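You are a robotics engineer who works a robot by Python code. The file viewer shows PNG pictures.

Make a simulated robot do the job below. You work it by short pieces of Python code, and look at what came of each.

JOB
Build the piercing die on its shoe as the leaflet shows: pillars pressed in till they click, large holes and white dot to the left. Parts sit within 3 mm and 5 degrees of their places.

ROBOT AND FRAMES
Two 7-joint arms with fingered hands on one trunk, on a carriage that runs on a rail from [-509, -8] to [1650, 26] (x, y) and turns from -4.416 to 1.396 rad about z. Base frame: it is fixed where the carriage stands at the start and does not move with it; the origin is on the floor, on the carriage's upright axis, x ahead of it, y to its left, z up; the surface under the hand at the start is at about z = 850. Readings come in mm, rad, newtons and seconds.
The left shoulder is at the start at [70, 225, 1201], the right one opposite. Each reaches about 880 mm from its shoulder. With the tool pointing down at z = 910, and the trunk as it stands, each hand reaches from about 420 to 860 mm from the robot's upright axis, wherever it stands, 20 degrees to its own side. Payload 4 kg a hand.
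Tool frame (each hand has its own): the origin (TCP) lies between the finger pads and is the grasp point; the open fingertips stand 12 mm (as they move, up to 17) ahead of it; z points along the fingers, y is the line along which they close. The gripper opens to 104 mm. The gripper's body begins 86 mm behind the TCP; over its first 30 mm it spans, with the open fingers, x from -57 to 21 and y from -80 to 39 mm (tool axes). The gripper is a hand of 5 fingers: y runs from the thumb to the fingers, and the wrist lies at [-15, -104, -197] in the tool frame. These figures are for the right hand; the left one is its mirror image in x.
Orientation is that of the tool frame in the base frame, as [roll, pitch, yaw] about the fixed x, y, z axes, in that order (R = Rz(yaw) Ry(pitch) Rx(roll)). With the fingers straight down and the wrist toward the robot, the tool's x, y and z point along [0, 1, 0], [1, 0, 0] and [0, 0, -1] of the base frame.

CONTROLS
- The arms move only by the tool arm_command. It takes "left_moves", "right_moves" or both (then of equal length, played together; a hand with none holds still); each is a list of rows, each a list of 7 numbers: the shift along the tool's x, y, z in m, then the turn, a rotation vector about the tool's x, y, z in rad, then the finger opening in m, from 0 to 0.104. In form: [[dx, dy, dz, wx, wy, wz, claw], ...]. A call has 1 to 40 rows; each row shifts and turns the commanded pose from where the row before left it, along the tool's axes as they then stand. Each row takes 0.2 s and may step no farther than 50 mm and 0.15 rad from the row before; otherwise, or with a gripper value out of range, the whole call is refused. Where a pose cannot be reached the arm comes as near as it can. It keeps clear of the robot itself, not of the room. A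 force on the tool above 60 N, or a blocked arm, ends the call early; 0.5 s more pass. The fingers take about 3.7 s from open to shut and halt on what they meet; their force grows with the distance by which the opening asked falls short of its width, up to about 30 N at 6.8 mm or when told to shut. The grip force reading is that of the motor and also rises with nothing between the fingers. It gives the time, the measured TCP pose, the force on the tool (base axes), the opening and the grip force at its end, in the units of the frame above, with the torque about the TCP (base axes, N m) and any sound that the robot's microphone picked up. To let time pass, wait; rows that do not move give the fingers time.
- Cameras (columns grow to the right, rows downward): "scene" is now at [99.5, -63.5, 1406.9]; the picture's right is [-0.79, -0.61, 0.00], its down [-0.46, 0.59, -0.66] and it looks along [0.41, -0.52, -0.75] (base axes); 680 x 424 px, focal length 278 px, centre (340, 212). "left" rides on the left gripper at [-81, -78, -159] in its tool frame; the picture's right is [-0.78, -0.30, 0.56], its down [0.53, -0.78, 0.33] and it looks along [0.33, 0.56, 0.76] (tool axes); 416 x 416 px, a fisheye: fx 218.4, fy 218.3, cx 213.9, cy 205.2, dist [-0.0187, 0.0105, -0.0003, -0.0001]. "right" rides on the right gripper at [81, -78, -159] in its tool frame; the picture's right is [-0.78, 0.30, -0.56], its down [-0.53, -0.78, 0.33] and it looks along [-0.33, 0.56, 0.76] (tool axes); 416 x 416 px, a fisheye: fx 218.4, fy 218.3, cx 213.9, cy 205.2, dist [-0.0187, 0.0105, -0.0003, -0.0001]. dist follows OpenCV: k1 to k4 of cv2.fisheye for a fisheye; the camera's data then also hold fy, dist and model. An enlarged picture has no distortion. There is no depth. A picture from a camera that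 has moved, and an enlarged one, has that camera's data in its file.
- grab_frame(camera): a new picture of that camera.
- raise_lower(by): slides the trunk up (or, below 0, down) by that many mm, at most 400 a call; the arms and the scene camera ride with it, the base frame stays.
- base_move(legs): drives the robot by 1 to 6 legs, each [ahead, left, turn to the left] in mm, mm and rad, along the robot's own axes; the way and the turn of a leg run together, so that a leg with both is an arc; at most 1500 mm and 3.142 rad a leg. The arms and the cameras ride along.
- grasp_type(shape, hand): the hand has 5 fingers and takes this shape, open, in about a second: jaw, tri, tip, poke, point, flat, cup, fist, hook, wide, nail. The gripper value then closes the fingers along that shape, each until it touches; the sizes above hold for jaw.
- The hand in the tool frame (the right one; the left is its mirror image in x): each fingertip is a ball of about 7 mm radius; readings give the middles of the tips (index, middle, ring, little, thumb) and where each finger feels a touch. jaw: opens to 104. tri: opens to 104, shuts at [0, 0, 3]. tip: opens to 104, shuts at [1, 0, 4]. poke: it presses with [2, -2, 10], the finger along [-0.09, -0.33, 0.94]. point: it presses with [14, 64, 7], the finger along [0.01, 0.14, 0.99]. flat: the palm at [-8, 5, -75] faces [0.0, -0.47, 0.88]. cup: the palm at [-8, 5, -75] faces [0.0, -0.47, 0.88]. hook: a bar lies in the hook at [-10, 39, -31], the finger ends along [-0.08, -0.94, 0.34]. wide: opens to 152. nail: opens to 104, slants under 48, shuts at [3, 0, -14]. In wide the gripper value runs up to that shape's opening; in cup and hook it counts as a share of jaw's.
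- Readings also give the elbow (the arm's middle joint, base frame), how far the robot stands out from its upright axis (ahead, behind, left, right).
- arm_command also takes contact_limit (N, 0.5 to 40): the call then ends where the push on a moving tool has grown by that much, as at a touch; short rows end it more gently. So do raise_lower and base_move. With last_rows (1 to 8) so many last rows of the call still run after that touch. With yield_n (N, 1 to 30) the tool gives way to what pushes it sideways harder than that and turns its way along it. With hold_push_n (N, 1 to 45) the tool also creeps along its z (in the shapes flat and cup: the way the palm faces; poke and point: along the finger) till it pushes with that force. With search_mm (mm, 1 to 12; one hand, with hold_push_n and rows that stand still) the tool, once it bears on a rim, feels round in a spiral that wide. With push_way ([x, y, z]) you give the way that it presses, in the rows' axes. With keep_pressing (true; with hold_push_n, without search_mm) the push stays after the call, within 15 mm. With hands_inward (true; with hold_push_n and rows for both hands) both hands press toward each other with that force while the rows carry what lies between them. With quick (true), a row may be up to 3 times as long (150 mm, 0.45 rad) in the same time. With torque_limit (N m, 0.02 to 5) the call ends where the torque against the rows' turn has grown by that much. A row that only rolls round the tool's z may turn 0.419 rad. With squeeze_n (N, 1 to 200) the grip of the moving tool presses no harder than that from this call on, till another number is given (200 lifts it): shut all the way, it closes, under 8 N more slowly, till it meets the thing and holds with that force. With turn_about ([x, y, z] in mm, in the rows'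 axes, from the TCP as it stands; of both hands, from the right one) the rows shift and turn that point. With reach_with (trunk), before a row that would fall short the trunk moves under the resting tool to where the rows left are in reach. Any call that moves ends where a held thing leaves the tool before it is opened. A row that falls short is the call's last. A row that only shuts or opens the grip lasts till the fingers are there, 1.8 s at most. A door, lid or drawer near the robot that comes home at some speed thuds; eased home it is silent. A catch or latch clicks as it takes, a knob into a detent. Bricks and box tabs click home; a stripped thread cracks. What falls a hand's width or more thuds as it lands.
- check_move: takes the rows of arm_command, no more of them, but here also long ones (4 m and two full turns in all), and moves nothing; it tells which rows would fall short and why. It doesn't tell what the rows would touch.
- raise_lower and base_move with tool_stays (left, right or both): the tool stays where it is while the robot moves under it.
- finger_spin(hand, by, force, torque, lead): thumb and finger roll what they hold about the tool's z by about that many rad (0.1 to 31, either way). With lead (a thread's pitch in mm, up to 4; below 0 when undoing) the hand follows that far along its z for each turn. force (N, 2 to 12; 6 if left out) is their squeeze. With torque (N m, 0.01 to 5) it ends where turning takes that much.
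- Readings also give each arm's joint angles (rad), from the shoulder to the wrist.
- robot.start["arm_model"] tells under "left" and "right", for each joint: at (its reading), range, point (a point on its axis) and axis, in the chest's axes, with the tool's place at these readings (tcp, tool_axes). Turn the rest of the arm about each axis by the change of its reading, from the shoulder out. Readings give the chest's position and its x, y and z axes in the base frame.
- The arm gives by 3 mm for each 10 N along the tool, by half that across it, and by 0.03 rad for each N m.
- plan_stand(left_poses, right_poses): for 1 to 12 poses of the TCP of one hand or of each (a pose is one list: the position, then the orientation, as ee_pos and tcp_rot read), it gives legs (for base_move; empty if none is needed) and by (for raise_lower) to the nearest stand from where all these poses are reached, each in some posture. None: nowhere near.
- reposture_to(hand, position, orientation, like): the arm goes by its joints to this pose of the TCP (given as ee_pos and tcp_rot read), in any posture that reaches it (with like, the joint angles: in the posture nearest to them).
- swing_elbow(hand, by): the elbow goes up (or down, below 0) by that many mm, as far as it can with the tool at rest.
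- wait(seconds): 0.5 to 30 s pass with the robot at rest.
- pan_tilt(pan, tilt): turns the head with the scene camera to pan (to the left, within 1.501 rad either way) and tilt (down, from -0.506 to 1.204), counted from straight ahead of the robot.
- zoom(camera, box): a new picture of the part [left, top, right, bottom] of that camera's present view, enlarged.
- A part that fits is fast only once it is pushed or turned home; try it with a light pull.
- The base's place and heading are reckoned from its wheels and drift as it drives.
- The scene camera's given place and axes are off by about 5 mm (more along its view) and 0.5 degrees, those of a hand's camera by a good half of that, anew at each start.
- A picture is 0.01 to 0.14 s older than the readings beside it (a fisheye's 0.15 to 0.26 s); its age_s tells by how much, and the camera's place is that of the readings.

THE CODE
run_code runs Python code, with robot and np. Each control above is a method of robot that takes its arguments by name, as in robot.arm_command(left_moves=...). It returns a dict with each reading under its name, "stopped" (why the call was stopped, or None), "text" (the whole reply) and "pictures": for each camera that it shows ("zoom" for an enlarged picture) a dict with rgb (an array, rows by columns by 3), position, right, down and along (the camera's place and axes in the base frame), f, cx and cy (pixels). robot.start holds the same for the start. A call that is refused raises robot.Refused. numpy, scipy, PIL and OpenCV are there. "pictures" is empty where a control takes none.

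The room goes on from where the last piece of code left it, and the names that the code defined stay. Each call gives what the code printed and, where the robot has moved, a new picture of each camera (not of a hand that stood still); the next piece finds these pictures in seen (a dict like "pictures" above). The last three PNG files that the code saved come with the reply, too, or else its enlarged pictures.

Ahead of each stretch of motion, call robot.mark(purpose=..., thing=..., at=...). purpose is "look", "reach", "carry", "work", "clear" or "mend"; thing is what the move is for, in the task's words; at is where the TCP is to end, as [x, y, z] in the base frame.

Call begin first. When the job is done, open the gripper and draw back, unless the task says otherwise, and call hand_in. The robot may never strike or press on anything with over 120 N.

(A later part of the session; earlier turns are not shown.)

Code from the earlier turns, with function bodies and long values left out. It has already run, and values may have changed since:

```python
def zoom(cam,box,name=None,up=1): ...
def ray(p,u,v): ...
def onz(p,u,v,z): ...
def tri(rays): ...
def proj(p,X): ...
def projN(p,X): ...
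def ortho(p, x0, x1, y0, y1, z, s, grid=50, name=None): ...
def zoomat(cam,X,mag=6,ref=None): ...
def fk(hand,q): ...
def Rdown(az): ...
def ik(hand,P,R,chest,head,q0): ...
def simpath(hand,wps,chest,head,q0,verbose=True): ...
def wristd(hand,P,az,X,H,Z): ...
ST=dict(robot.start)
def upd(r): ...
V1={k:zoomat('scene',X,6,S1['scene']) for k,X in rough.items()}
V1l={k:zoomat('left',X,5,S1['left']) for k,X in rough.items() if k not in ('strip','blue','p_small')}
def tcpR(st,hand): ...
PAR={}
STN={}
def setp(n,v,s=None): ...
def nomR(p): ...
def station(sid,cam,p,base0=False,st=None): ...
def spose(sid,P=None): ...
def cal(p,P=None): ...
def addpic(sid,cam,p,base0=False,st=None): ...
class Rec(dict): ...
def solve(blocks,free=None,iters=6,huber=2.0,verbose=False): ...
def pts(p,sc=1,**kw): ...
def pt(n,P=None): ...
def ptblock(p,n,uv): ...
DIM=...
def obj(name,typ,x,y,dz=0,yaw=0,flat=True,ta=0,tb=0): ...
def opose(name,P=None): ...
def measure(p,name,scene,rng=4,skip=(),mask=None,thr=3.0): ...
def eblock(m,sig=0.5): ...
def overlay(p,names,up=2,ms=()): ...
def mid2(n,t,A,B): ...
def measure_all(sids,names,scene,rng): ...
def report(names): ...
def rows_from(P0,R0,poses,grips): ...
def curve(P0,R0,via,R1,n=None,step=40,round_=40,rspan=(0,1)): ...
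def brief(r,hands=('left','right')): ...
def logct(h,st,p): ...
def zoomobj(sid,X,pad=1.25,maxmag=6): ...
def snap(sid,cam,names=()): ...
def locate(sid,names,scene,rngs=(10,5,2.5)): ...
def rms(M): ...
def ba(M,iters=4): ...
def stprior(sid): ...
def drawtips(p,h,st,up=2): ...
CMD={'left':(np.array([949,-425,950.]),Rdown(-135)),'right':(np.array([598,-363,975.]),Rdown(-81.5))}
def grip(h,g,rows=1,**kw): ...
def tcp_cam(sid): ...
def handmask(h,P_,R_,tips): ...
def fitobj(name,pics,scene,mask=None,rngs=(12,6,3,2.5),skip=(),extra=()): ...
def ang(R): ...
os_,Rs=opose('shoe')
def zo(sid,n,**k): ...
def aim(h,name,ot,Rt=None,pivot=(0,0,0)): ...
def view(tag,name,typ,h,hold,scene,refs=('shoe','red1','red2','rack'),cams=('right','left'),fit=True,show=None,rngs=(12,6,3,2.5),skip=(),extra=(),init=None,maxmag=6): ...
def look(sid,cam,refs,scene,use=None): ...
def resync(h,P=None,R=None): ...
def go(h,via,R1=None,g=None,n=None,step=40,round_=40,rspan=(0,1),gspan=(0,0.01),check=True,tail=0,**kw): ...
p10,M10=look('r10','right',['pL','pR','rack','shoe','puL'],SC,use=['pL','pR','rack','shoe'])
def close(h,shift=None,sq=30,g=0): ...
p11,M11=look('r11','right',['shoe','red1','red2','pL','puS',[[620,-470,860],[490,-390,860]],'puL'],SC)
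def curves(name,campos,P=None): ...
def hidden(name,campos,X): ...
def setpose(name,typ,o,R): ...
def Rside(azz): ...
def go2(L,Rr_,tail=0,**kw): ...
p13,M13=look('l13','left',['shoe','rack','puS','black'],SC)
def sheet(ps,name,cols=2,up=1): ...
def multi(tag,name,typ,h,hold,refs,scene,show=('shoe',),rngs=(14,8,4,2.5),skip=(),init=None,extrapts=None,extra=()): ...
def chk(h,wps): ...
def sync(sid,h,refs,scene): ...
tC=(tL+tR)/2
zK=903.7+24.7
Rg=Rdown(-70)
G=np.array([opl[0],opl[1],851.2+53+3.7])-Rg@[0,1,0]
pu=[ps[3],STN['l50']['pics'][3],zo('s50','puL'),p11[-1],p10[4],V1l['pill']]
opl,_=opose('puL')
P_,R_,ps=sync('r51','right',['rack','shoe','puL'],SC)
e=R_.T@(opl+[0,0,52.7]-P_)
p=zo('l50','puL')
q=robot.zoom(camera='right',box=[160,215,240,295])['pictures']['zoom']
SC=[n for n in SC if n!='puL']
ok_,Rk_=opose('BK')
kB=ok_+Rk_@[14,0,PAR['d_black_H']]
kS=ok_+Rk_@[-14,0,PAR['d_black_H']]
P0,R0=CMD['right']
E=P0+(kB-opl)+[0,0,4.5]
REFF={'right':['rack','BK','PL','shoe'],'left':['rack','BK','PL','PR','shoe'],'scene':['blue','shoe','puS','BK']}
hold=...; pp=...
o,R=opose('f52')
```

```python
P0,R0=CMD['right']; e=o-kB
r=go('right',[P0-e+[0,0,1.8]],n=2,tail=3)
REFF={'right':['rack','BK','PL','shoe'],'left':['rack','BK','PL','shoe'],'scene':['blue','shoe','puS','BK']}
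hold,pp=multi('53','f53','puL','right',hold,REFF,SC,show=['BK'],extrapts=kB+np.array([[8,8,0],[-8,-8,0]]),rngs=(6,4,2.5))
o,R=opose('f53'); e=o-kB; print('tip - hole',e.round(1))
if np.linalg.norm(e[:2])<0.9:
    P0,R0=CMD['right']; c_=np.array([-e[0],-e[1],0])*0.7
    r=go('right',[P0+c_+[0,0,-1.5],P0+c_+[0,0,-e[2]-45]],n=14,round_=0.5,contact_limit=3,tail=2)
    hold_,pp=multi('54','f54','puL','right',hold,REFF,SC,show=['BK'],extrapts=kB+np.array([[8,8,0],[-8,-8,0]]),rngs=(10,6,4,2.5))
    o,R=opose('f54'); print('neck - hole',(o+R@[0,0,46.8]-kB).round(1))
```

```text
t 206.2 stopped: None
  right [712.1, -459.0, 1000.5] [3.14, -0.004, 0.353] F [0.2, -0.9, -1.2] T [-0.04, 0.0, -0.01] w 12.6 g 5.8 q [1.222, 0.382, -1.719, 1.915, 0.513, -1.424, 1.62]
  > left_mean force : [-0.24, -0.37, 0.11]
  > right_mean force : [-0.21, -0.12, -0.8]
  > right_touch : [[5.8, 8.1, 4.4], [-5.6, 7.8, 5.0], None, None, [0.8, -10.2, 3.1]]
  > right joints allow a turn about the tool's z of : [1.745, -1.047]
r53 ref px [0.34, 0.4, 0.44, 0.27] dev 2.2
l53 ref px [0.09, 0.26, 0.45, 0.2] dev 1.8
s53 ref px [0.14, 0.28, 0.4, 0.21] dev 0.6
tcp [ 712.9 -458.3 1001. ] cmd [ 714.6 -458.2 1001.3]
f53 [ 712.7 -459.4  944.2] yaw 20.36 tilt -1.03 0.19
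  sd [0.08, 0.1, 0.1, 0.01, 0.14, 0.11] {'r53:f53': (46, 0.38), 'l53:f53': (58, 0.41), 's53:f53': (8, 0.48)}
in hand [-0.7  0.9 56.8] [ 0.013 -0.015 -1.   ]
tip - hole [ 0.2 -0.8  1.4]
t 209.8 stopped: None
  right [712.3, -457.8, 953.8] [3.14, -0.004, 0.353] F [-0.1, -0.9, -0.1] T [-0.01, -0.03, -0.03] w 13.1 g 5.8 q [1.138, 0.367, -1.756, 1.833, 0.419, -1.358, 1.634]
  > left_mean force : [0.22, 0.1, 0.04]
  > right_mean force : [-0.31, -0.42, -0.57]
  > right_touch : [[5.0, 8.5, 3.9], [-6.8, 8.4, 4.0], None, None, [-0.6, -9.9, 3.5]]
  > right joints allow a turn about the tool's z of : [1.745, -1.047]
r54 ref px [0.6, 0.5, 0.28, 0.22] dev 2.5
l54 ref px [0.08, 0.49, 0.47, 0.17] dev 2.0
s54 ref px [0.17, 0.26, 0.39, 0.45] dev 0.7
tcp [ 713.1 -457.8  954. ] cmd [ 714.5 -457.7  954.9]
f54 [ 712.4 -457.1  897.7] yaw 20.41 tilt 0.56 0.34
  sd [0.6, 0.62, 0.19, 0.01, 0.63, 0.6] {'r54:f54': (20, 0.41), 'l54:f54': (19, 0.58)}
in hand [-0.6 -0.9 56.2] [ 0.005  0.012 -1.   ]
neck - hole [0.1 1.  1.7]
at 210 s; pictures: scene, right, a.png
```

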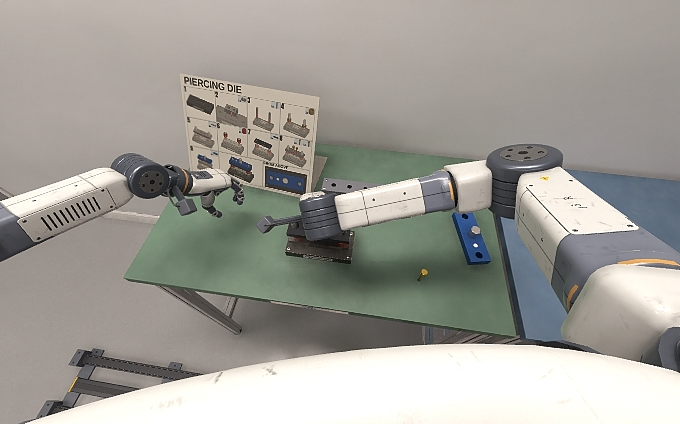

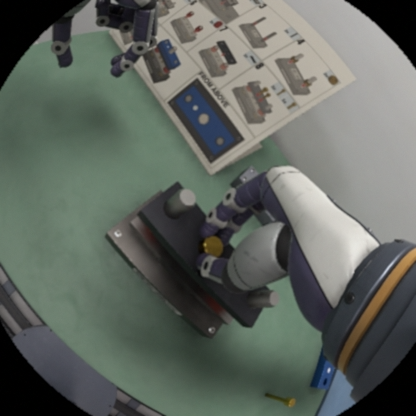

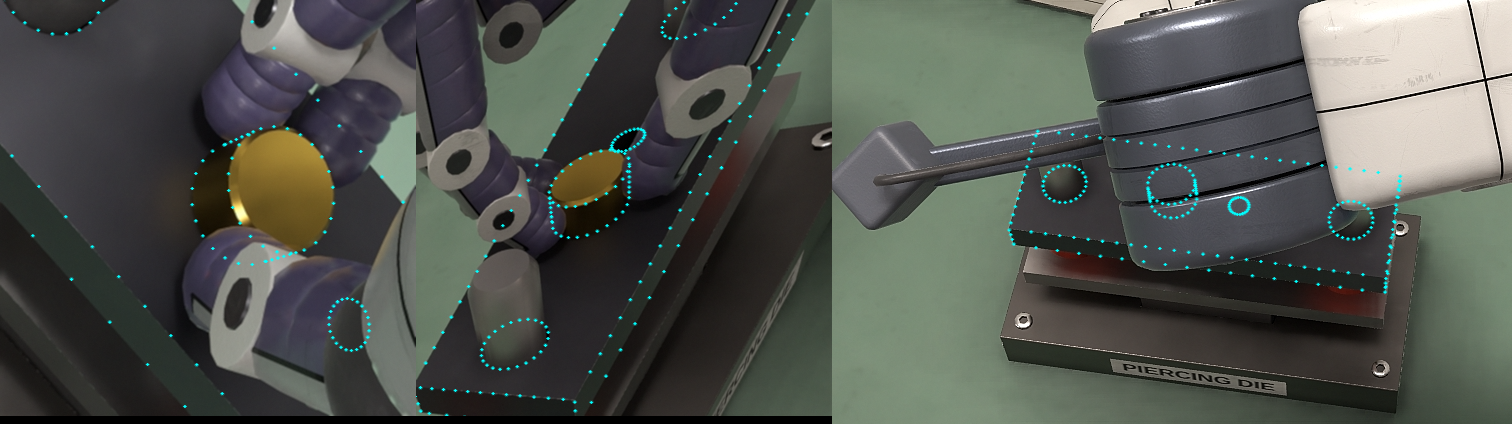

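```python
robot.mark(purpose='clear',thing='large punch',at=[713,-458,1000])
grip('right',28)
setpose('QL','puL',kB-[0,0,46.8],np.eye(3)); SC=SC+['QL']
ops,_=opose('puS'); P0,R0=CMD['right']; Rg=Rdown(-85); G=np.array([ops[0],ops[1],851.2+52.7+3.7])-Rg@[0,1,0]
robot.mark(purpose='reach',thing='small punch',at=[float(v) for v in G])
go('right',[(P0[0],P0[1],1002),(580,-432,1000),(G[0],G[1],955),(G[0],G[1],930)],Rg,g=29,round_=[12,30,12],step=30,rspan=(0.2,0.9),tail=3)
P_,R_,ps=sync('r55','right',['rack','shoe','blue','puS'],SC)
look('s55','scene',['shoe','rack','BK'],SC); look('l55','left',['shoe','rack','BK','puS'],SC)
pp=[zo('s55','QL'),zo('l55','QL')]; fitobj('QL',pp,SC,rngs=(6,3,2.5))
pu=[ps[3],STN['l55']['pics'][3],p13[2],V1['p_small'],STN['r31']['pics'][0]]
fitobj('puS',pu,SC,rngs=(8,5,3,2.5),extra=('d_puS_D','d_puS_H','d_puS_d','d_puS_hh')); print({k:round(PAR['d_puS_'+k],2) for k in DIM['puS']})
ops,_=opose('puS'); print('punch in tool',(R_.T@(ops-P_)).round(1))
sheet([overlay(p,['puS'],1) for p in pu[:3]]+[overlay(p,['QL','BK'],1) for p in pp],'a.png',3)
```

```text
t 211.2 stopped: None
  right [712.2, -457.9, 953.6] [3.138, -0.004, 0.353] F [-0.3, -0.5, 1.9] T [-0.02, -0.02, -0.04] w 27.6 g 0.1 q [1.136, 0.367, -1.756, 1.833, 0.417, -1.358, 1.634]
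  > left_mean force : [0.2, 0.25, 0.12]
  > right_mean force : [0.02, 0.09, -0.08]
  > right_touch : [[10.8, 23.2, 12.0], [-12.8, 20.1, 11.6], None, None, None]
  > right joints allow a turn about the tool's z of : [1.745, -1.047]
  tips [[9.3, 21.0, 3.9], [-8.9, 21.2, 4.1], [-0.1, -22.0, 3.0]]
t 215.1 stopped: None
  right [423.3, -400.4, 928.2] [3.139, 0.0, 0.094] F [0.0, 0.0, 1.0] T [0.0, 0.0, 0.02] w 29.3 g 0.0 q [0.96, 1.164, -1.944, 2.328, -0.01, -1.26, 1.88]
  > left_mean force : [-0.23, -0.11, -0.22]
  > right_mean force : [-0.14, -0.06, -0.39]
  > right joints allow a turn about the tool's z of : [1.396, -1.222]
r55 ref px [0.17, 0.31, 1.11, 0.41] dev 1.2 tcp [ 422.6 -399.1  927.4] az -84.69 tilt -0.21 -0.04 cmd [ 425.3 -398.1  930. ]
s55 {'s55:shoe': (93, 0.27), 's55:rack': (144, 0.12), 's55:BK': (161, 0.18)} [-0.1 -0.2  0.4  0.4 -0.3  0.9]
l55 {'l55:shoe': (93, 0.21), 'l55:rack': (156, 0.07), 'l55:BK': (148, 0.23), 'l55:puS': (90, 0.37)} [ 0.2  0.7 -0.7  0.2 -0.1  1.2]
tcp by camera [ 935.6 -469.7  970.4] az -121.79 tilt -0.17 -0.04 | cmd [ 935. -470.  970.] az -122.00 tilt 0.00 -0.00
QL [ 711.5 -458.9  896.2] yaw 0.00 tilt -0.54 0.68
  sd [0.51, 0.52, 0.11, 0.01, 0.55, 0.53] {'s55:QL': (48, 0.29), 'l55:QL': (49, 0.22)}
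puS [ 425.4 -399.1  851.2] yaw -0.00 tilt 0.00 -0.00
  sd [0.02, 0.02, 0.02, 0.01, 0.01, 0.01] {'r55:puS': (60, 0.25), 'l55:puS': (88, 0.35), 'l13:puS': (69, 0.32), 's1:puS': (82, 0.23), 'r31:puS': (70, 0.23)}
{'D': np.float64(14.09), 'H': np.float64(59.42), 'd': np.float64(7.95), 'hh': np.float64(14.6)}
punch in tool [ 2.8  0.  76.2]
at 215 s; pictures: scene, right, a.png
```

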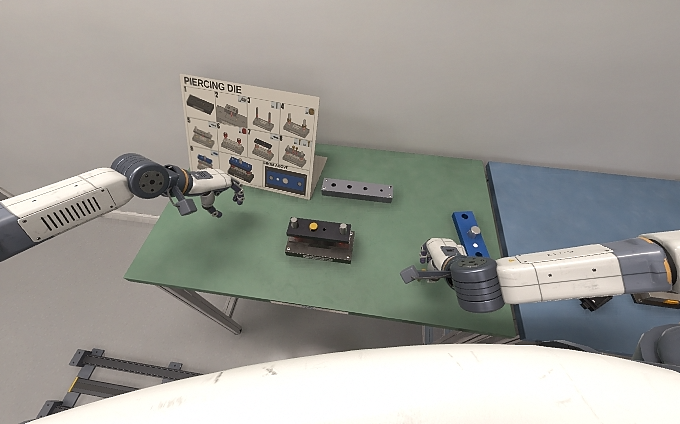

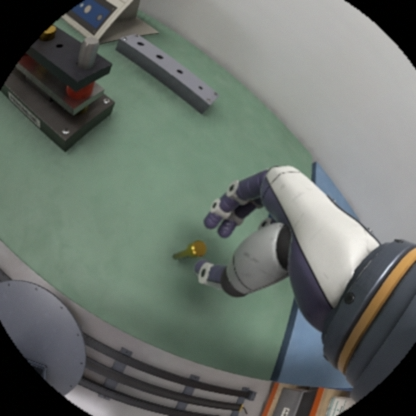

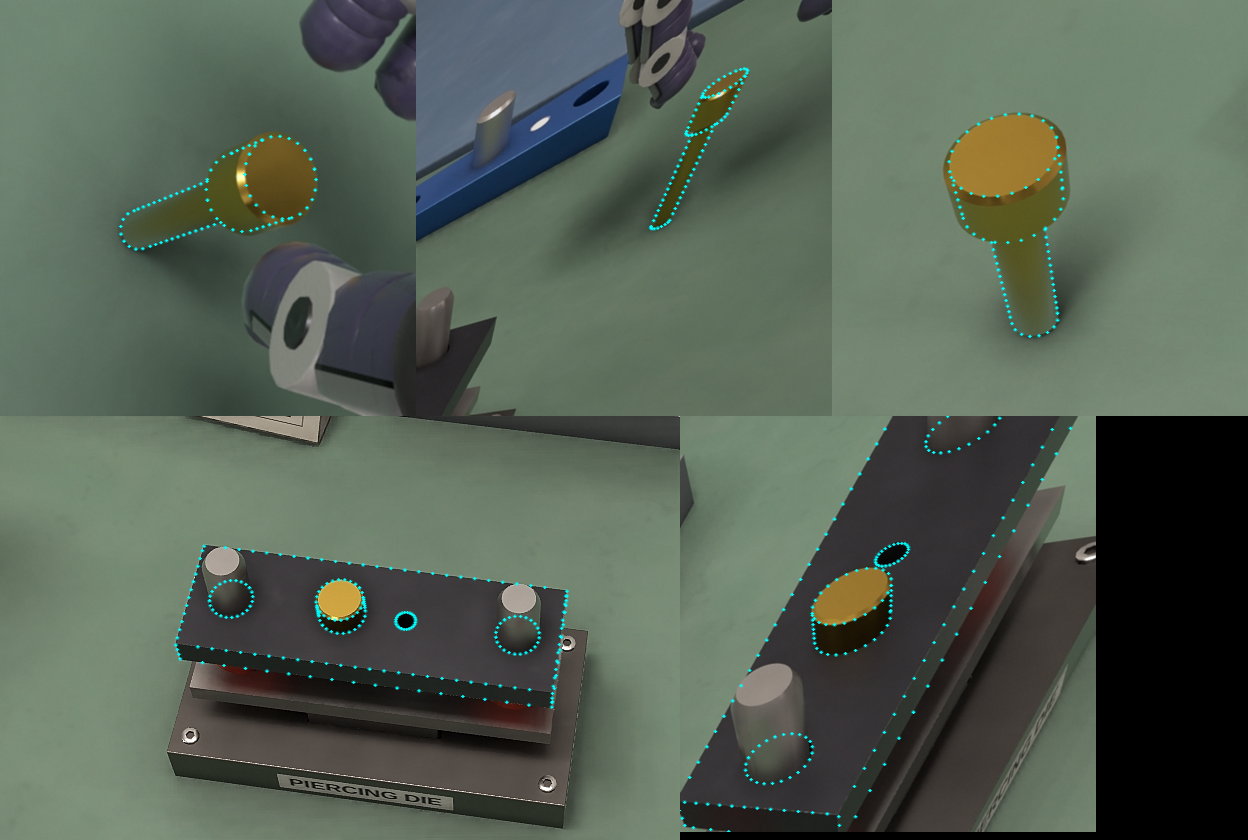

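```python
setp('d_puS_D',15.9,0.3);setp('d_puS_H',58.4,0.3);setp('d_puS_hh',11.6,0.3)
fitobj('puS',pu,SC,rngs=(4,3,2.5),extra=('d_puS_D','d_puS_H','d_puS_d','d_puS_hh')); print({k:round(PAR['d_puS_'+k],2) for k in DIM['puS']})
ops,_=opose('puS'); locate('r55',['rack','shoe','puS'],SC,(4,2.5)); P_,R_=tcp_cam('r55'); e=R_.T@(ops+[0,0,52.7]-P_); print('head in tool',e.round(1))
P0,R0=CMD['right']; d=R_@(e-[0,0.9,3.6])
go('right',[P0+[d[0],d[1],-5],P0+d],g=28,n=5,round_=2,tail=3)
P_,R_,ps=sync('r56','right',['rack','shoe','puS'],SC); e=R_.T@(ops+[0,0,52.7]-P_); print('head in tool',e.round(1),ST['right_fingertips'])
if abs(e[0])<1.1 and abs(e[1]-0.8)<1.2 and abs(e[2]-3.6)<1.4:
    r=close('right',None,5)
p=zo('l55','puS'); STN['l55']['pics'].pop(); q=robot.zoom(camera='right',box=[160,215,240,295])['pictures']['zoom']; sheet([q,overlay(p,['puS'],1)],'a.png',2,1.7)
```

```text
puS [ 425.4 -399.1  851.2] yaw -0.00 tilt -0.00 0.00
  sd [0.02, 0.02, 0.02, 0.01, 0.01, 0.01] {'r55:puS': (74, 0.25), 'l55:puS': (88, 0.38), 'l13:puS': (75, 0.24), 's1:puS': (83, 0.16), 'r31:puS': (82, 0.17)}
{'D': np.float64(15.97), 'H': np.float64(58.36), 'd': np.float64(7.94), 'hh': np.float64(11.53)}
head in tool [ 2.8  0.2 23.6]
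t 216.8 stopped: None
  right [425.8, -399.1, 908.8] [3.137, 0.0, 0.094] F [0.1, 0.6, 0.1] T [0.04, 0.03, 0.0] w 28.5 g 0.0 q [0.92, 1.126, -1.946, 2.278, -0.045, -1.251, 1.908]
  > left_mean force : [-0.31, 0.01, -0.05]
  > right_mean force : [0.08, -0.06, 0.03]
  > right joints allow a turn about the tool's z of : [1.396, -1.222]
r56 ref px [0.18, 0.3, 0.26] dev 1.8 tcp [ 426.  -398.1  908.4] az -84.64 tilt -0.19 -0.07 cmd [ 428.  -397.2  910. ]
head in tool [-0.7  1.   4.5] [[9.3, 21.0, 3.9], [-8.9, 21.2, 4.0], [-24.2, -6.8, -55.1], [-36.1, -7.4, -62.1], [-0.1, -22.0, 3.0]]
t 218.4 stopped: None
  right [425.6, -399.2, 908.7] [3.137, 0.0, 0.094] F [-0.5, 0.4, 0.1] T [-0.01, 0.05, 0.04] w 7.7 g 5.5 q [0.92, 1.126, -1.946, 2.276, -0.045, -1.251, 1.908]
  > left_mean force : [0.0, 0.11, 0.02]
  > right_mean force : [0.09, 0.12, 0.05]
  > right_touch : [[6.7, 7.6, 4.1], [-5.7, 6.0, 4.1], None, None, [0.5, -6.6, 3.0]]
  > right joints allow a turn about the tool's z of : [1.396, -1.222]
  tips [[8.2, 11.7, 4.2], [-8.9, 9.5, 4.3], [0.2, -12.9, 3.6]]
at 218 s; pictures: scene, right, a.png
```

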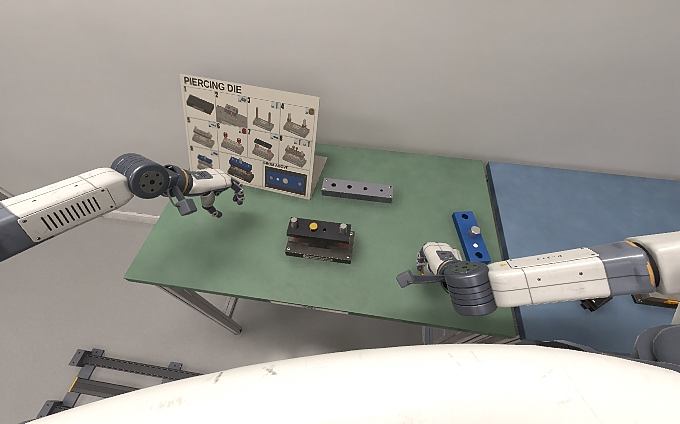

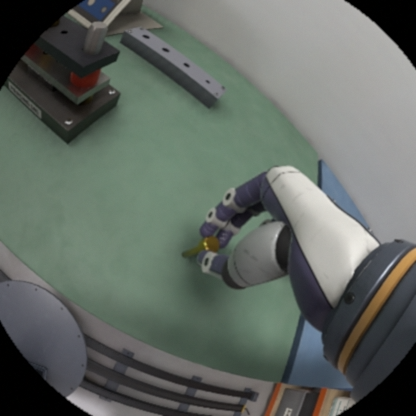

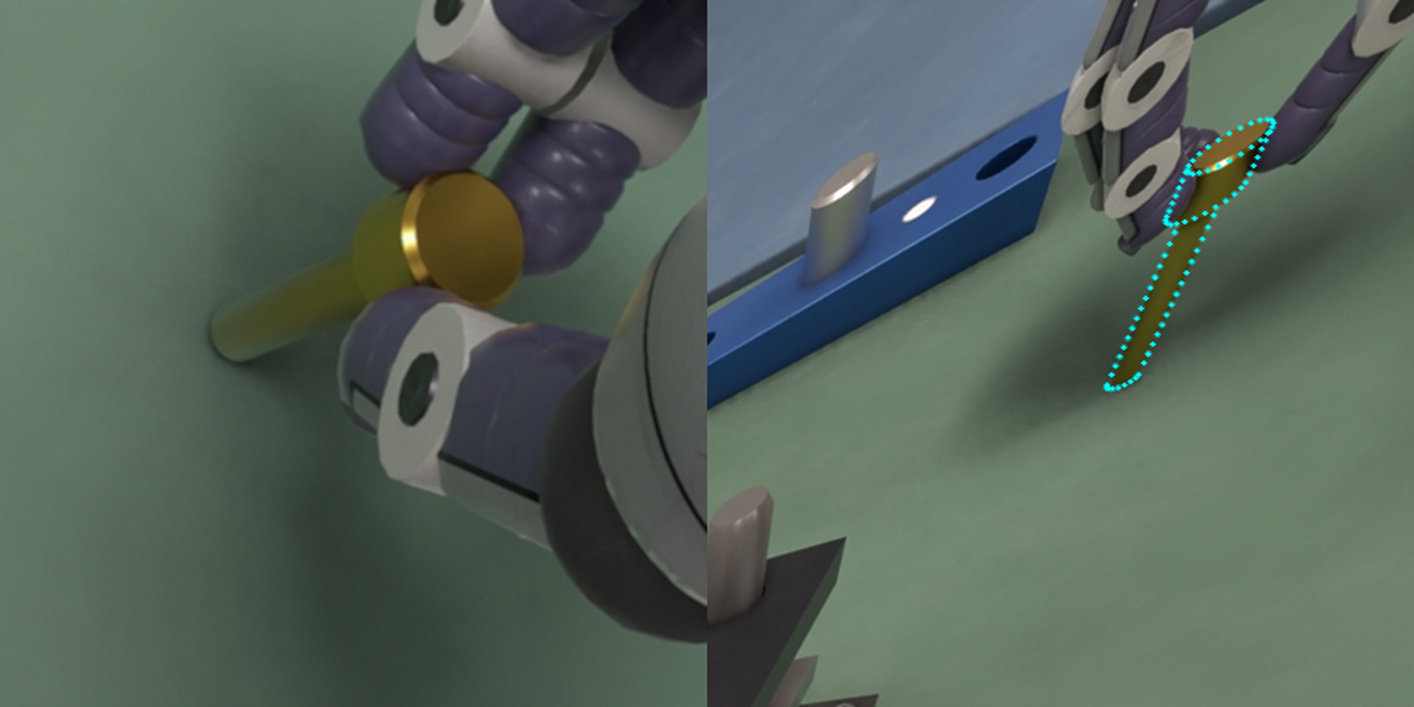

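```python
SC=[n for n in SC if n!='puS']
CMD['right']=(P_,CMD['right'][1]); P0,R0=CMD['right']; R1=Rdown(-98); hold=(np.array([-0.6,1,57.2]),np.diag([1.,-1,-1])); E=kS+[0,0,4.5]-R1@hold[0]
robot.mark(purpose='carry',thing='small punch',at=[float(kS[0]),float(kS[1]),955])
r=go('right',[P0+[0,0,30],(570,-403,1011),(E[0],-412,1011),(E[0],E[1],1011),E],R1,step=24,round_=[15,40,22,3],rspan=(0.2,0.9),tail=3)
hold,pp=multi('57','f57','puS','right',hold,REFF,SC,show=['BK'],extrapts=kS+np.array([[8,8,0],[-8,-8,0]]),rngs=(14,10,6,4,2.5))
o,R=opose('f57'); print('tip - hole',(o-kS).round(1))
```

```text
t 222.9 stopped: None
  right [684.0, -459.2, 1005.7] [3.136, -0.007, -0.134] F [-0.2, 0.1, -0.2] T [0.06, 0.0, 0.02] w 5.2 g 4.7 q [1.119, 0.323, -1.606, 1.89, 0.506, -1.798, 1.946]
  > left_mean force : [0.1, -0.26, 0.12]
  > right_mean force : [-0.26, 0.31, -0.28]
  > right_touch : [[6.3, 6.8, 5.9], [-4.4, 6.5, 4.2], None, None, [0.5, -6.8, 2.6]]
  > right joints allow a turn about the tool's z of : [1.047, -1.571]
r57 ref px [0.12, 0.33, 0.39, 0.51] dev 1.6
l57 ref px [0.09, 0.3, 0.4, 0.2] dev 1.9
s57 ref px [0.14, 0.28, 0.32] dev 0.6
tcp [ 684.8 -458.7 1005.7] cmd [ 685.3 -458.2 1004.5]
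f57 [ 683.8 -458.9  948.7] yaw -7.54 tilt 1.00 2.86
  sd [0.13, 0.11, 0.19, 0.01, 0.16, 0.14] {'r57:f57': (43, 0.3), 'l57:f57': (58, 0.32), 's57:f57': (12, 0.66)}
in hand [-1.4  0.1 57.1] [ 0.058  0.015 -0.998]
tip - hole [-0.8  0.2  5.8]
at 223 s; pictures: scene, right, a.png
```

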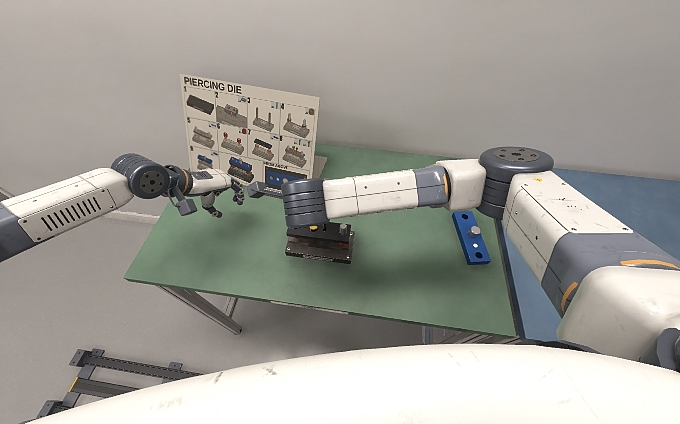

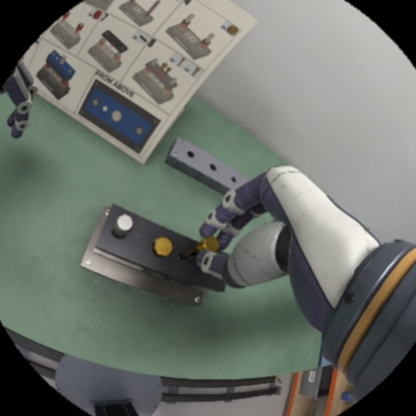

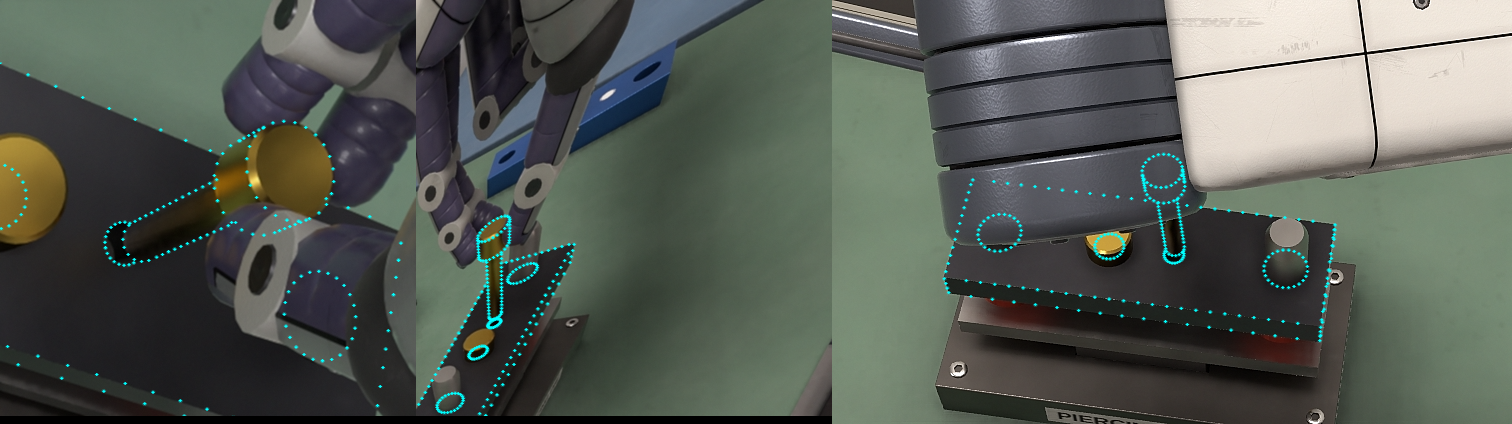

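```python
Pa,Ra=aim('right','f57',kS+[0,0,2.0],None)
r=go('right',[Pa],Ra,n=2,tail=3)
hold,pp=multi('58','f58','puS','right',hold,REFF,SC,show=['BK'],extrapts=kS+np.array([[8,8,0],[-8,-8,0]]),rngs=(8,4,2.5))
o,R=opose('f58'); e=o-kS; print('tip - hole',e.round(1))
if np.linalg.norm(e[:2])<0.9 and R[2,2]>np.cos(np.radians(1.3)):
    P0,R0=CMD['right']; c_=np.array([-e[0],-e[1],0])*0.7
    r=go('right',[P0+c_+[0,0,-1.5],P0+c_+[0,0,-e[2]-45]],n=14,round_=0.5,contact_limit=2.5,tail=2)
    hold_,pp=multi('59','f59','puS','right',hold,REFF,SC,show=['BK'],extrapts=kS+np.array([[8,8,0],[-8,-8,0]]),rngs=(10,6,4,2.5))
    o,R=opose('f59'); print('neck - hole',(o+R@[0,0,46.8]-kS).round(1))
```

```text
t 224.2 stopped: None
  right [681.5, -457.0, 1001.2] [3.132, -0.053, -0.133] F [0.3, 0.4, -0.4] T [0.0, 0.02, 0.02] w 5.9 g 4.7 q [1.1, 0.349, -1.611, 1.922, 0.464, -1.766, 1.976]
  > left_mean force : [-0.11, 0.22, -0.08]
  > right_mean force : [0.16, 0.18, -0.28]
  > right_touch : [[5.9, 7.0, 3.5], [-4.7, 5.6, 4.2], None, None, [1.4, -6.8, 3.4]]
  > right joints allow a turn about the tool's z of : [1.047, -1.571]
r58 ref px [0.14, 0.37, 0.38, 0.41] dev 1.5
l58 ref px [0.09, 0.39, 0.51, 0.18] dev 1.9
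s58 ref px [0.17, 0.28, 0.27] dev 0.8
tcp [ 683.6 -457.1 1001.2] cmd [ 683.2 -457.5 1000.7]
f58 [ 685.1 -457.   944.2] yaw -7.50 tilt 1.87 -0.01
  sd [0.14, 0.12, 0.12, 0.01, 0.16, 0.16] {'r58:f58': (43, 0.35), 'l58:f58': (60, 0.32)}
in hand [-1.7 -0.9 57. ] [ 0.059  0.043 -0.997]
tip - hole [0.5 2.1 1.4]
at 224 s; pictures: scene, right, a.png
```

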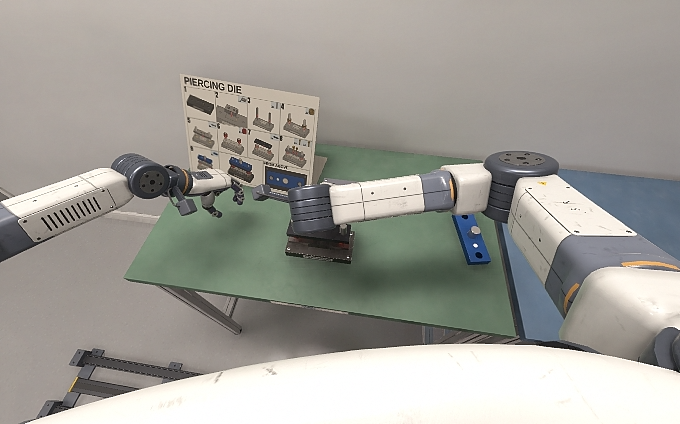

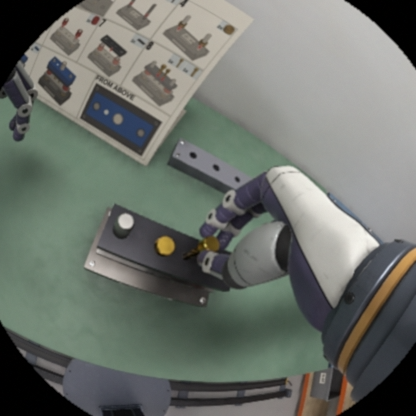

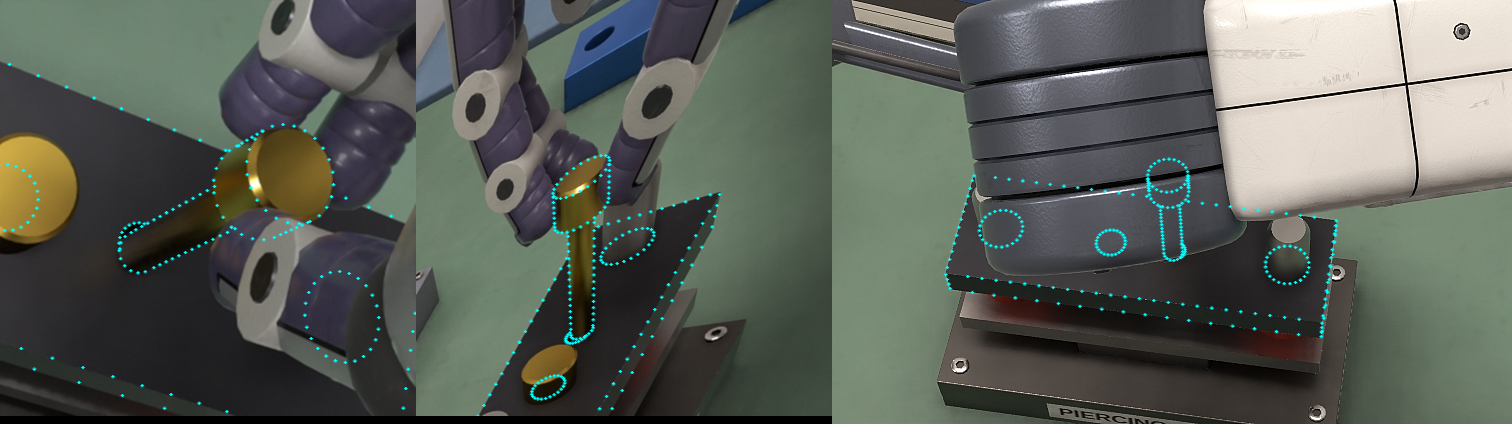

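```python
Pa,Ra=aim('right','f58',kS+[0,0,1.3],None)
r=go('right',[Pa],Ra,n=2,tail=3)
hold,pp=multi('60','f60','puS','right',hold,REFF,SC,show=['BK'],extrapts=kS+np.array([[8,8,0],[-8,-8,0]]),rngs=(8,4,2.5))
o,R=opose('f60'); e=o-kS; print('tip - hole',e.round(1))
if np.linalg.norm(e[:2])<0.9 and R[2,2]>np.cos(np.radians(1.6)):
    P0,R0=CMD['right']; c_=np.array([-e[0],-e[1],0])*0.7; eh=o+R@[0,0,52.7]-kS
    r=go('right',[P0+c_+[0,0,-1.2],P0+c_+[0,0,-5],P0+[-eh[0],-eh[1],-10],P0+[-eh[0],-eh[1],-e[2]-45]],n=15,round_=0.5,contact_limit=2.5,tail=2)
    hold_,pp=multi('61','f61','puS','right',hold,REFF,SC,show=['BK'],extrapts=kS+np.array([[8,8,0],[-8,-8,0]]),rngs=(10,6,4,2.5))
    o,R=opose('f61'); print('neck - hole',(o+R@[0,0,46.8]-kS).round(1))
```

```text
t 225.3 stopped: None
  right [681.3, -456.3, 1001.9] [3.103, -0.064, -0.131] F [-1.6, 0.4, -0.6] T [0.02, 0.03, -0.01] w 6.6 g 5.4 q [1.096, 0.351, -1.627, 1.934, 0.429, -1.775, 1.993]
  > left_mean force : [0.18, 0.15, -0.21]
  > right_mean force : [0.27, -0.17, 0.17]
  > right_touch : [[6.1, 7.2, 3.1], [-4.6, 6.1, 2.7], None, None, [0.9, -6.6, 2.8]]
  > right joints allow a turn about the tool's z of : [1.047, -1.745]
r60 ref px [0.17, 0.38, 0.4, 0.49] dev 0.8
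l60 ref px [0.09, 0.39, 0.45, 0.2] dev 2.0
s60 ref px [0.15, 0.33, 0.33] dev 0.7
tcp [ 682.4 -456.8 1000.7] cmd [ 682.7 -457.7 1000.6]
f60 [ 686.2 -460.2  944.4] yaw -7.47 tilt -2.48 -2.26
  sd [0.15, 0.11, 0.11, 0.01, 0.15, 0.16] {'r60:f60': (50, 0.32), 'l60:f60': (60, 0.28)}
in hand [ 0.7  0.7 56.5] [ 0.019  0.002 -1.   ]
tip - hole [ 1.7 -1.1  1.6]
at 225 s; pictures: scene, a.png
```

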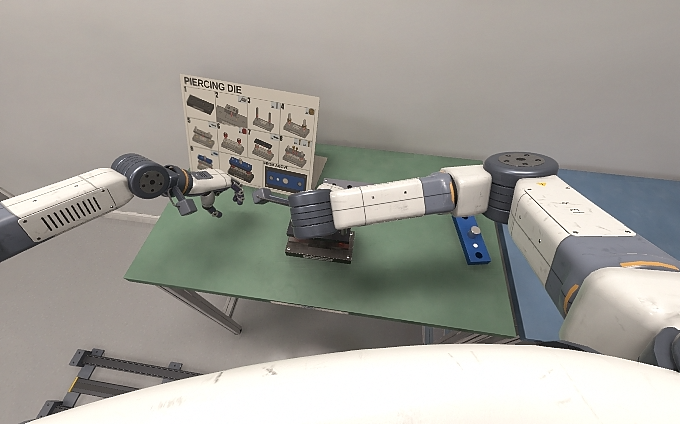

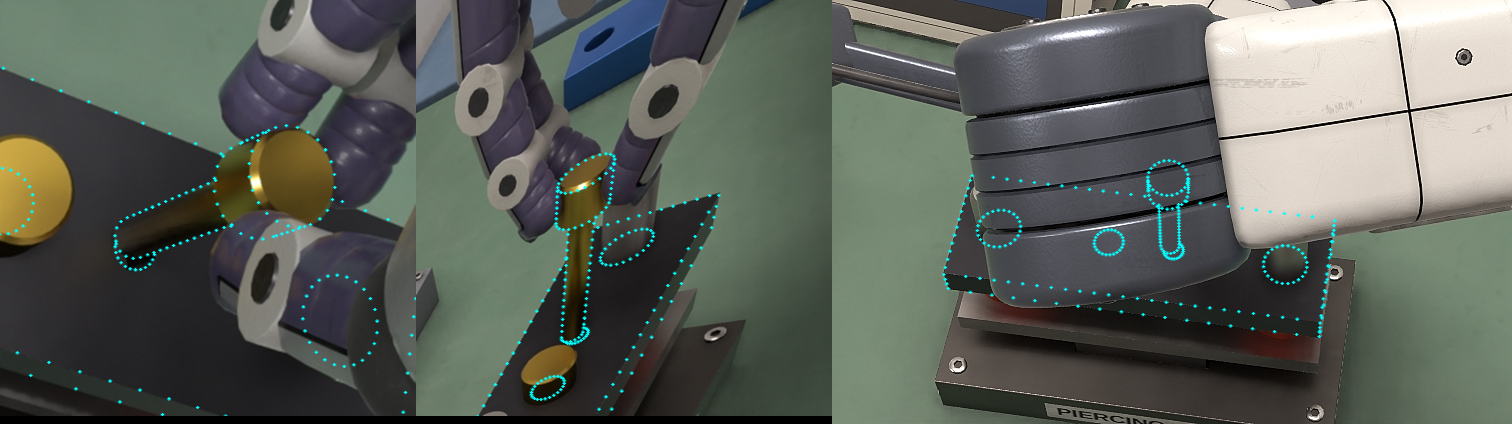

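```python
P0,R0=CMD['right']
r=go('right',[P0+[-1.0,0.6,-0.8],P0+[-1.0,0.6,-5.5]],n=4,round_=0.3,contact_limit=2,tail=2)
hold,pp=multi('62','f62','puS','right',hold,{k:REFF[k] for k in ('right','left')},SC,show=['BK'],extrapts=kS+np.array([[8,8,0],[-8,-8,0]]),rngs=(10,8,4,2.5))
o,R=opose('f62'); e=o-kS; eh=o+R@[0,0,52.7]-kS; print('tip - hole',e.round(1),'head',eh.round(1)); sheet(pp,'b.png',2,2)
```

```text
t 226.9 stopped: None
  right [681.1, -458.5, 996.2] [3.103, -0.064, -0.131] F [-0.5, 0.3, -0.4] T [0.0, 0.0, 0.04] w 6.1 g 4.5 q [1.087, 0.353, -1.632, 1.927, 0.419, -1.766, 1.995]
  > left_mean force : [-0.14, 0.12, -0.51]
  > right_mean force : [-0.15, 0.29, -0.38]
  > right_touch : [[7.1, 7.0, 4.4], [-5.3, 5.9, 4.1], None, None, [1.0, -6.3, 2.8]]
  > right joints allow a turn about the tool's z of : [1.047, -1.745]
r62 ref px [0.14, 0.31, 0.21, 0.43] dev 1.3
l62 ref px [0.09, 0.26, 0.42, 0.17] dev 2.0
tcp [ 681.4 -456.7  995.8] cmd [ 681.7 -457.1  995.1]
f62 [ 684.4 -459.9  939.2] yaw -7.51 tilt -2.22 -1.55
  sd [0.27, 0.2, 0.13, 0.01, 0.25, 0.29] {'r62:f62': (38, 0.4), 'l62:f62': (49, 0.31)}
in hand [-0.2  0.6 56.7] [ 0.032  0.004 -0.999]
tip - hole [-0.1 -0.8 -3.6] head [-1.5  1.2 49.1]
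at 227 s; pictures: scene, right, a.png, b.png
```

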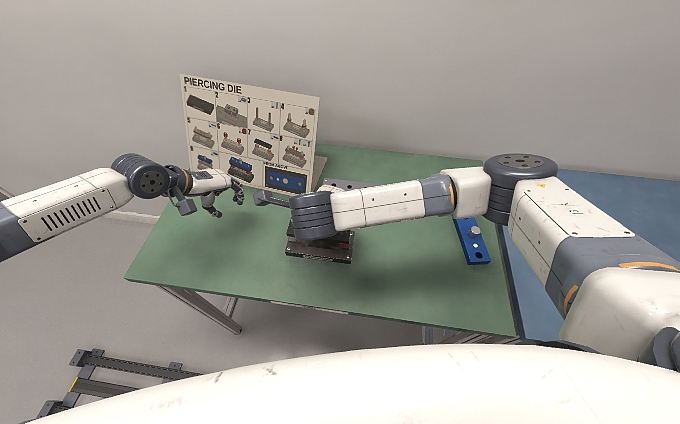

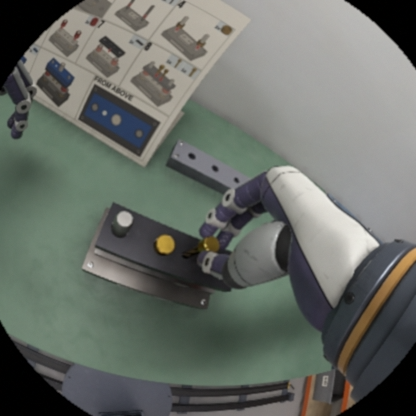

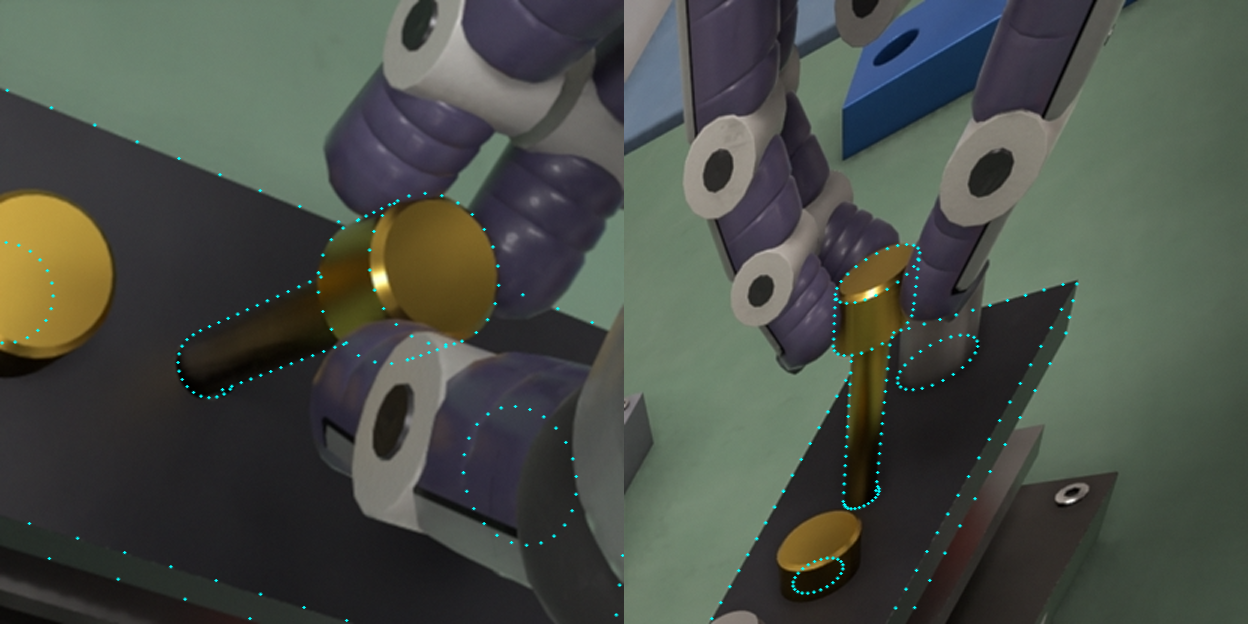

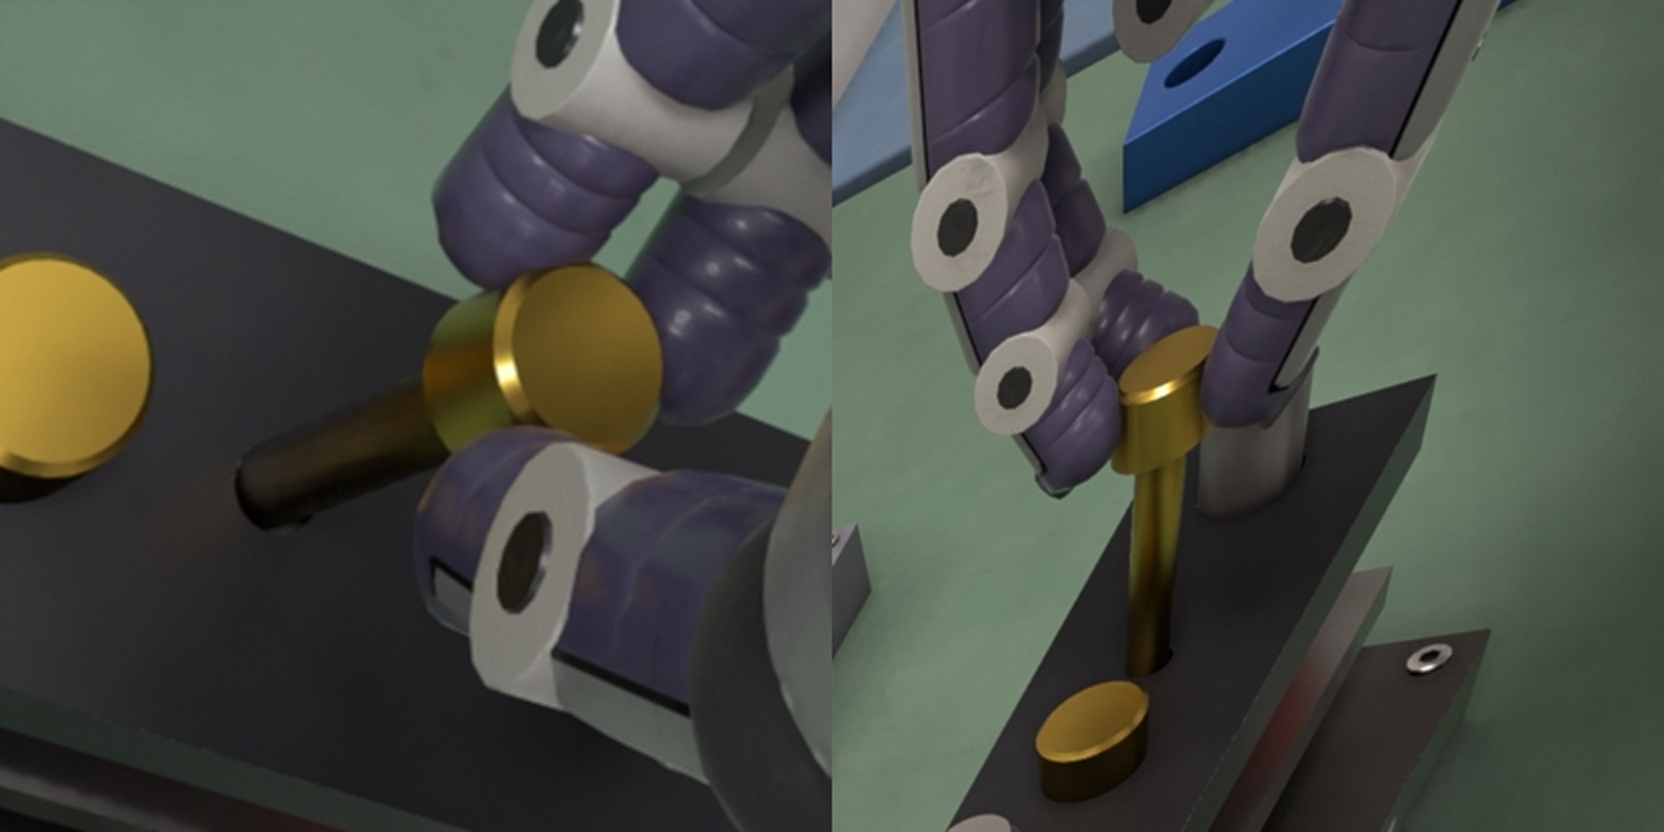

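```python
Pa,Ra=aim('right','f62',kS+[0,-0.3,-6.5],None)
r=go('right',[Pa,Pa-[0,0,38.5]],Ra,n=13,round_=0.5,rspan=(0,0.08),contact_limit=2.5,tail=2)
hold_,pp=multi('63','f63','puS','right',hold,{k:REFF[k] for k in ('right','left')},SC,show=['BK'],extrapts=kS+np.array([[8,8,0],[-8,-8,0]]),rngs=(10,6,4,2.5))
o,R=opose('f63'); print('neck - hole',(o+R@[0,0,46.8]-kS).round(1))
report(['blue']); obl,Rbl=opose('blue'); azb=PAR['o_blue_yaw']-90
chk('right',[((684,-459,1005),-98),((540,-490,1000),-60),((400,-520,975),-22),((obl[0],obl[1],940),azb),((obl[0],obl[1],864),azb),((obl[0],obl[1],915),azb),((390,-520,970),-20),((500,-480,1003),-60),((698,-459,1003),-89)])
```

```text
t 230.1 stopped: None
  right [682.4, -460.1, 954.3] [3.133, -0.032, -0.132] F [0.1, 1.0, 0.2] T [0.0, 0.03, -0.03] w 6.4 g 5.5 q [1.045, 0.328, -1.667, 1.822, 0.408, -1.691, 1.984]
  > left_mean force : [-0.12, -0.17, -0.11]
  > right_mean force : [-0.38, -0.03, -0.16]
  > right_touch : [[7.0, 6.7, 3.7], [-4.6, 6.2, 4.2], None, None, [0.7, -7.0, 3.4]]
  > right joints allow a turn about the tool's z of : [1.222, -1.745]
r63 ref px [0.13, 0.43, 0.27, 0.4] dev 0.8
l63 ref px [0.09, 0.5, 0.33, 0.13] dev 1.8
tcp [ 683.7 -458.4  954.6] cmd [ 683.4 -458.8  953.8]
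f63 [ 686.  -458.2  898.3] yaw -7.54 tilt 1.28 -0.35
  sd [0.52, 0.9, 0.2, 0.01, 0.89, 0.52] {'r63:f63': (19, 0.29), 'l63:f63': (19, 0.55)}
in hand [ 0.5 -0.9 56.4] [ 0.03   0.031 -0.999]
neck - hole [ 1.2 -0.1  2.2]
blue [ 283.5 -547.8  851.2] yaw 102.27 tilt -0.00 0.00
every row is in reach
1          err   0.0 margin 0.36 q [ 1.38  0.27 -1.89  1.88  0.73 -1.64  2.17] elbow [ 395. -455. 1297.]
2          err   0.0 margin 0.35 q [ 1.15  0.98 -1.67  2.16  0.49 -1.06  1.25] elbow [ 166. -379. 1279.]
3          err   0.0 margin 0.45 q [ 0.93  1.32 -1.43  1.86  1.61 -0.56 -0.54] elbow [  85. -295. 1305.]
4          err   0.0 margin 0.80 q [ 0.62  1.19 -0.96  1.31  2.03 -1.21 -1.69] elbow [ 102. -298. 1255.]
5          err   0.0 margin 0.80 q [ 0.5   1.01 -0.83  1.1   1.92 -1.21 -1.82] elbow [ 133. -301. 1202.]
6          err   0.0 margin 0.75 q [ 0.47  1.09 -0.74  1.25  1.9  -1.26 -1.71] elbow [ 114. -292. 1222.]
7          err   0.0 margin 0.68 q [ 0.28  1.21 -0.64  1.83  1.53 -0.8  -0.65] elbow [  85. -261. 1245.]
8          err   0.0 margin 0.28 q [ 0.22  0.85 -0.57  2.23  0.47 -1.27  0.65] elbow [ 153. -256. 1142.]
9          err   0.0 margin 0.32 q [ 1.23  0.32 -1.73  1.89  0.57 -1.65  1.91] elbow [ 377. -443. 1252.]
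at 230 s; pictures: scene, right, a.png
```

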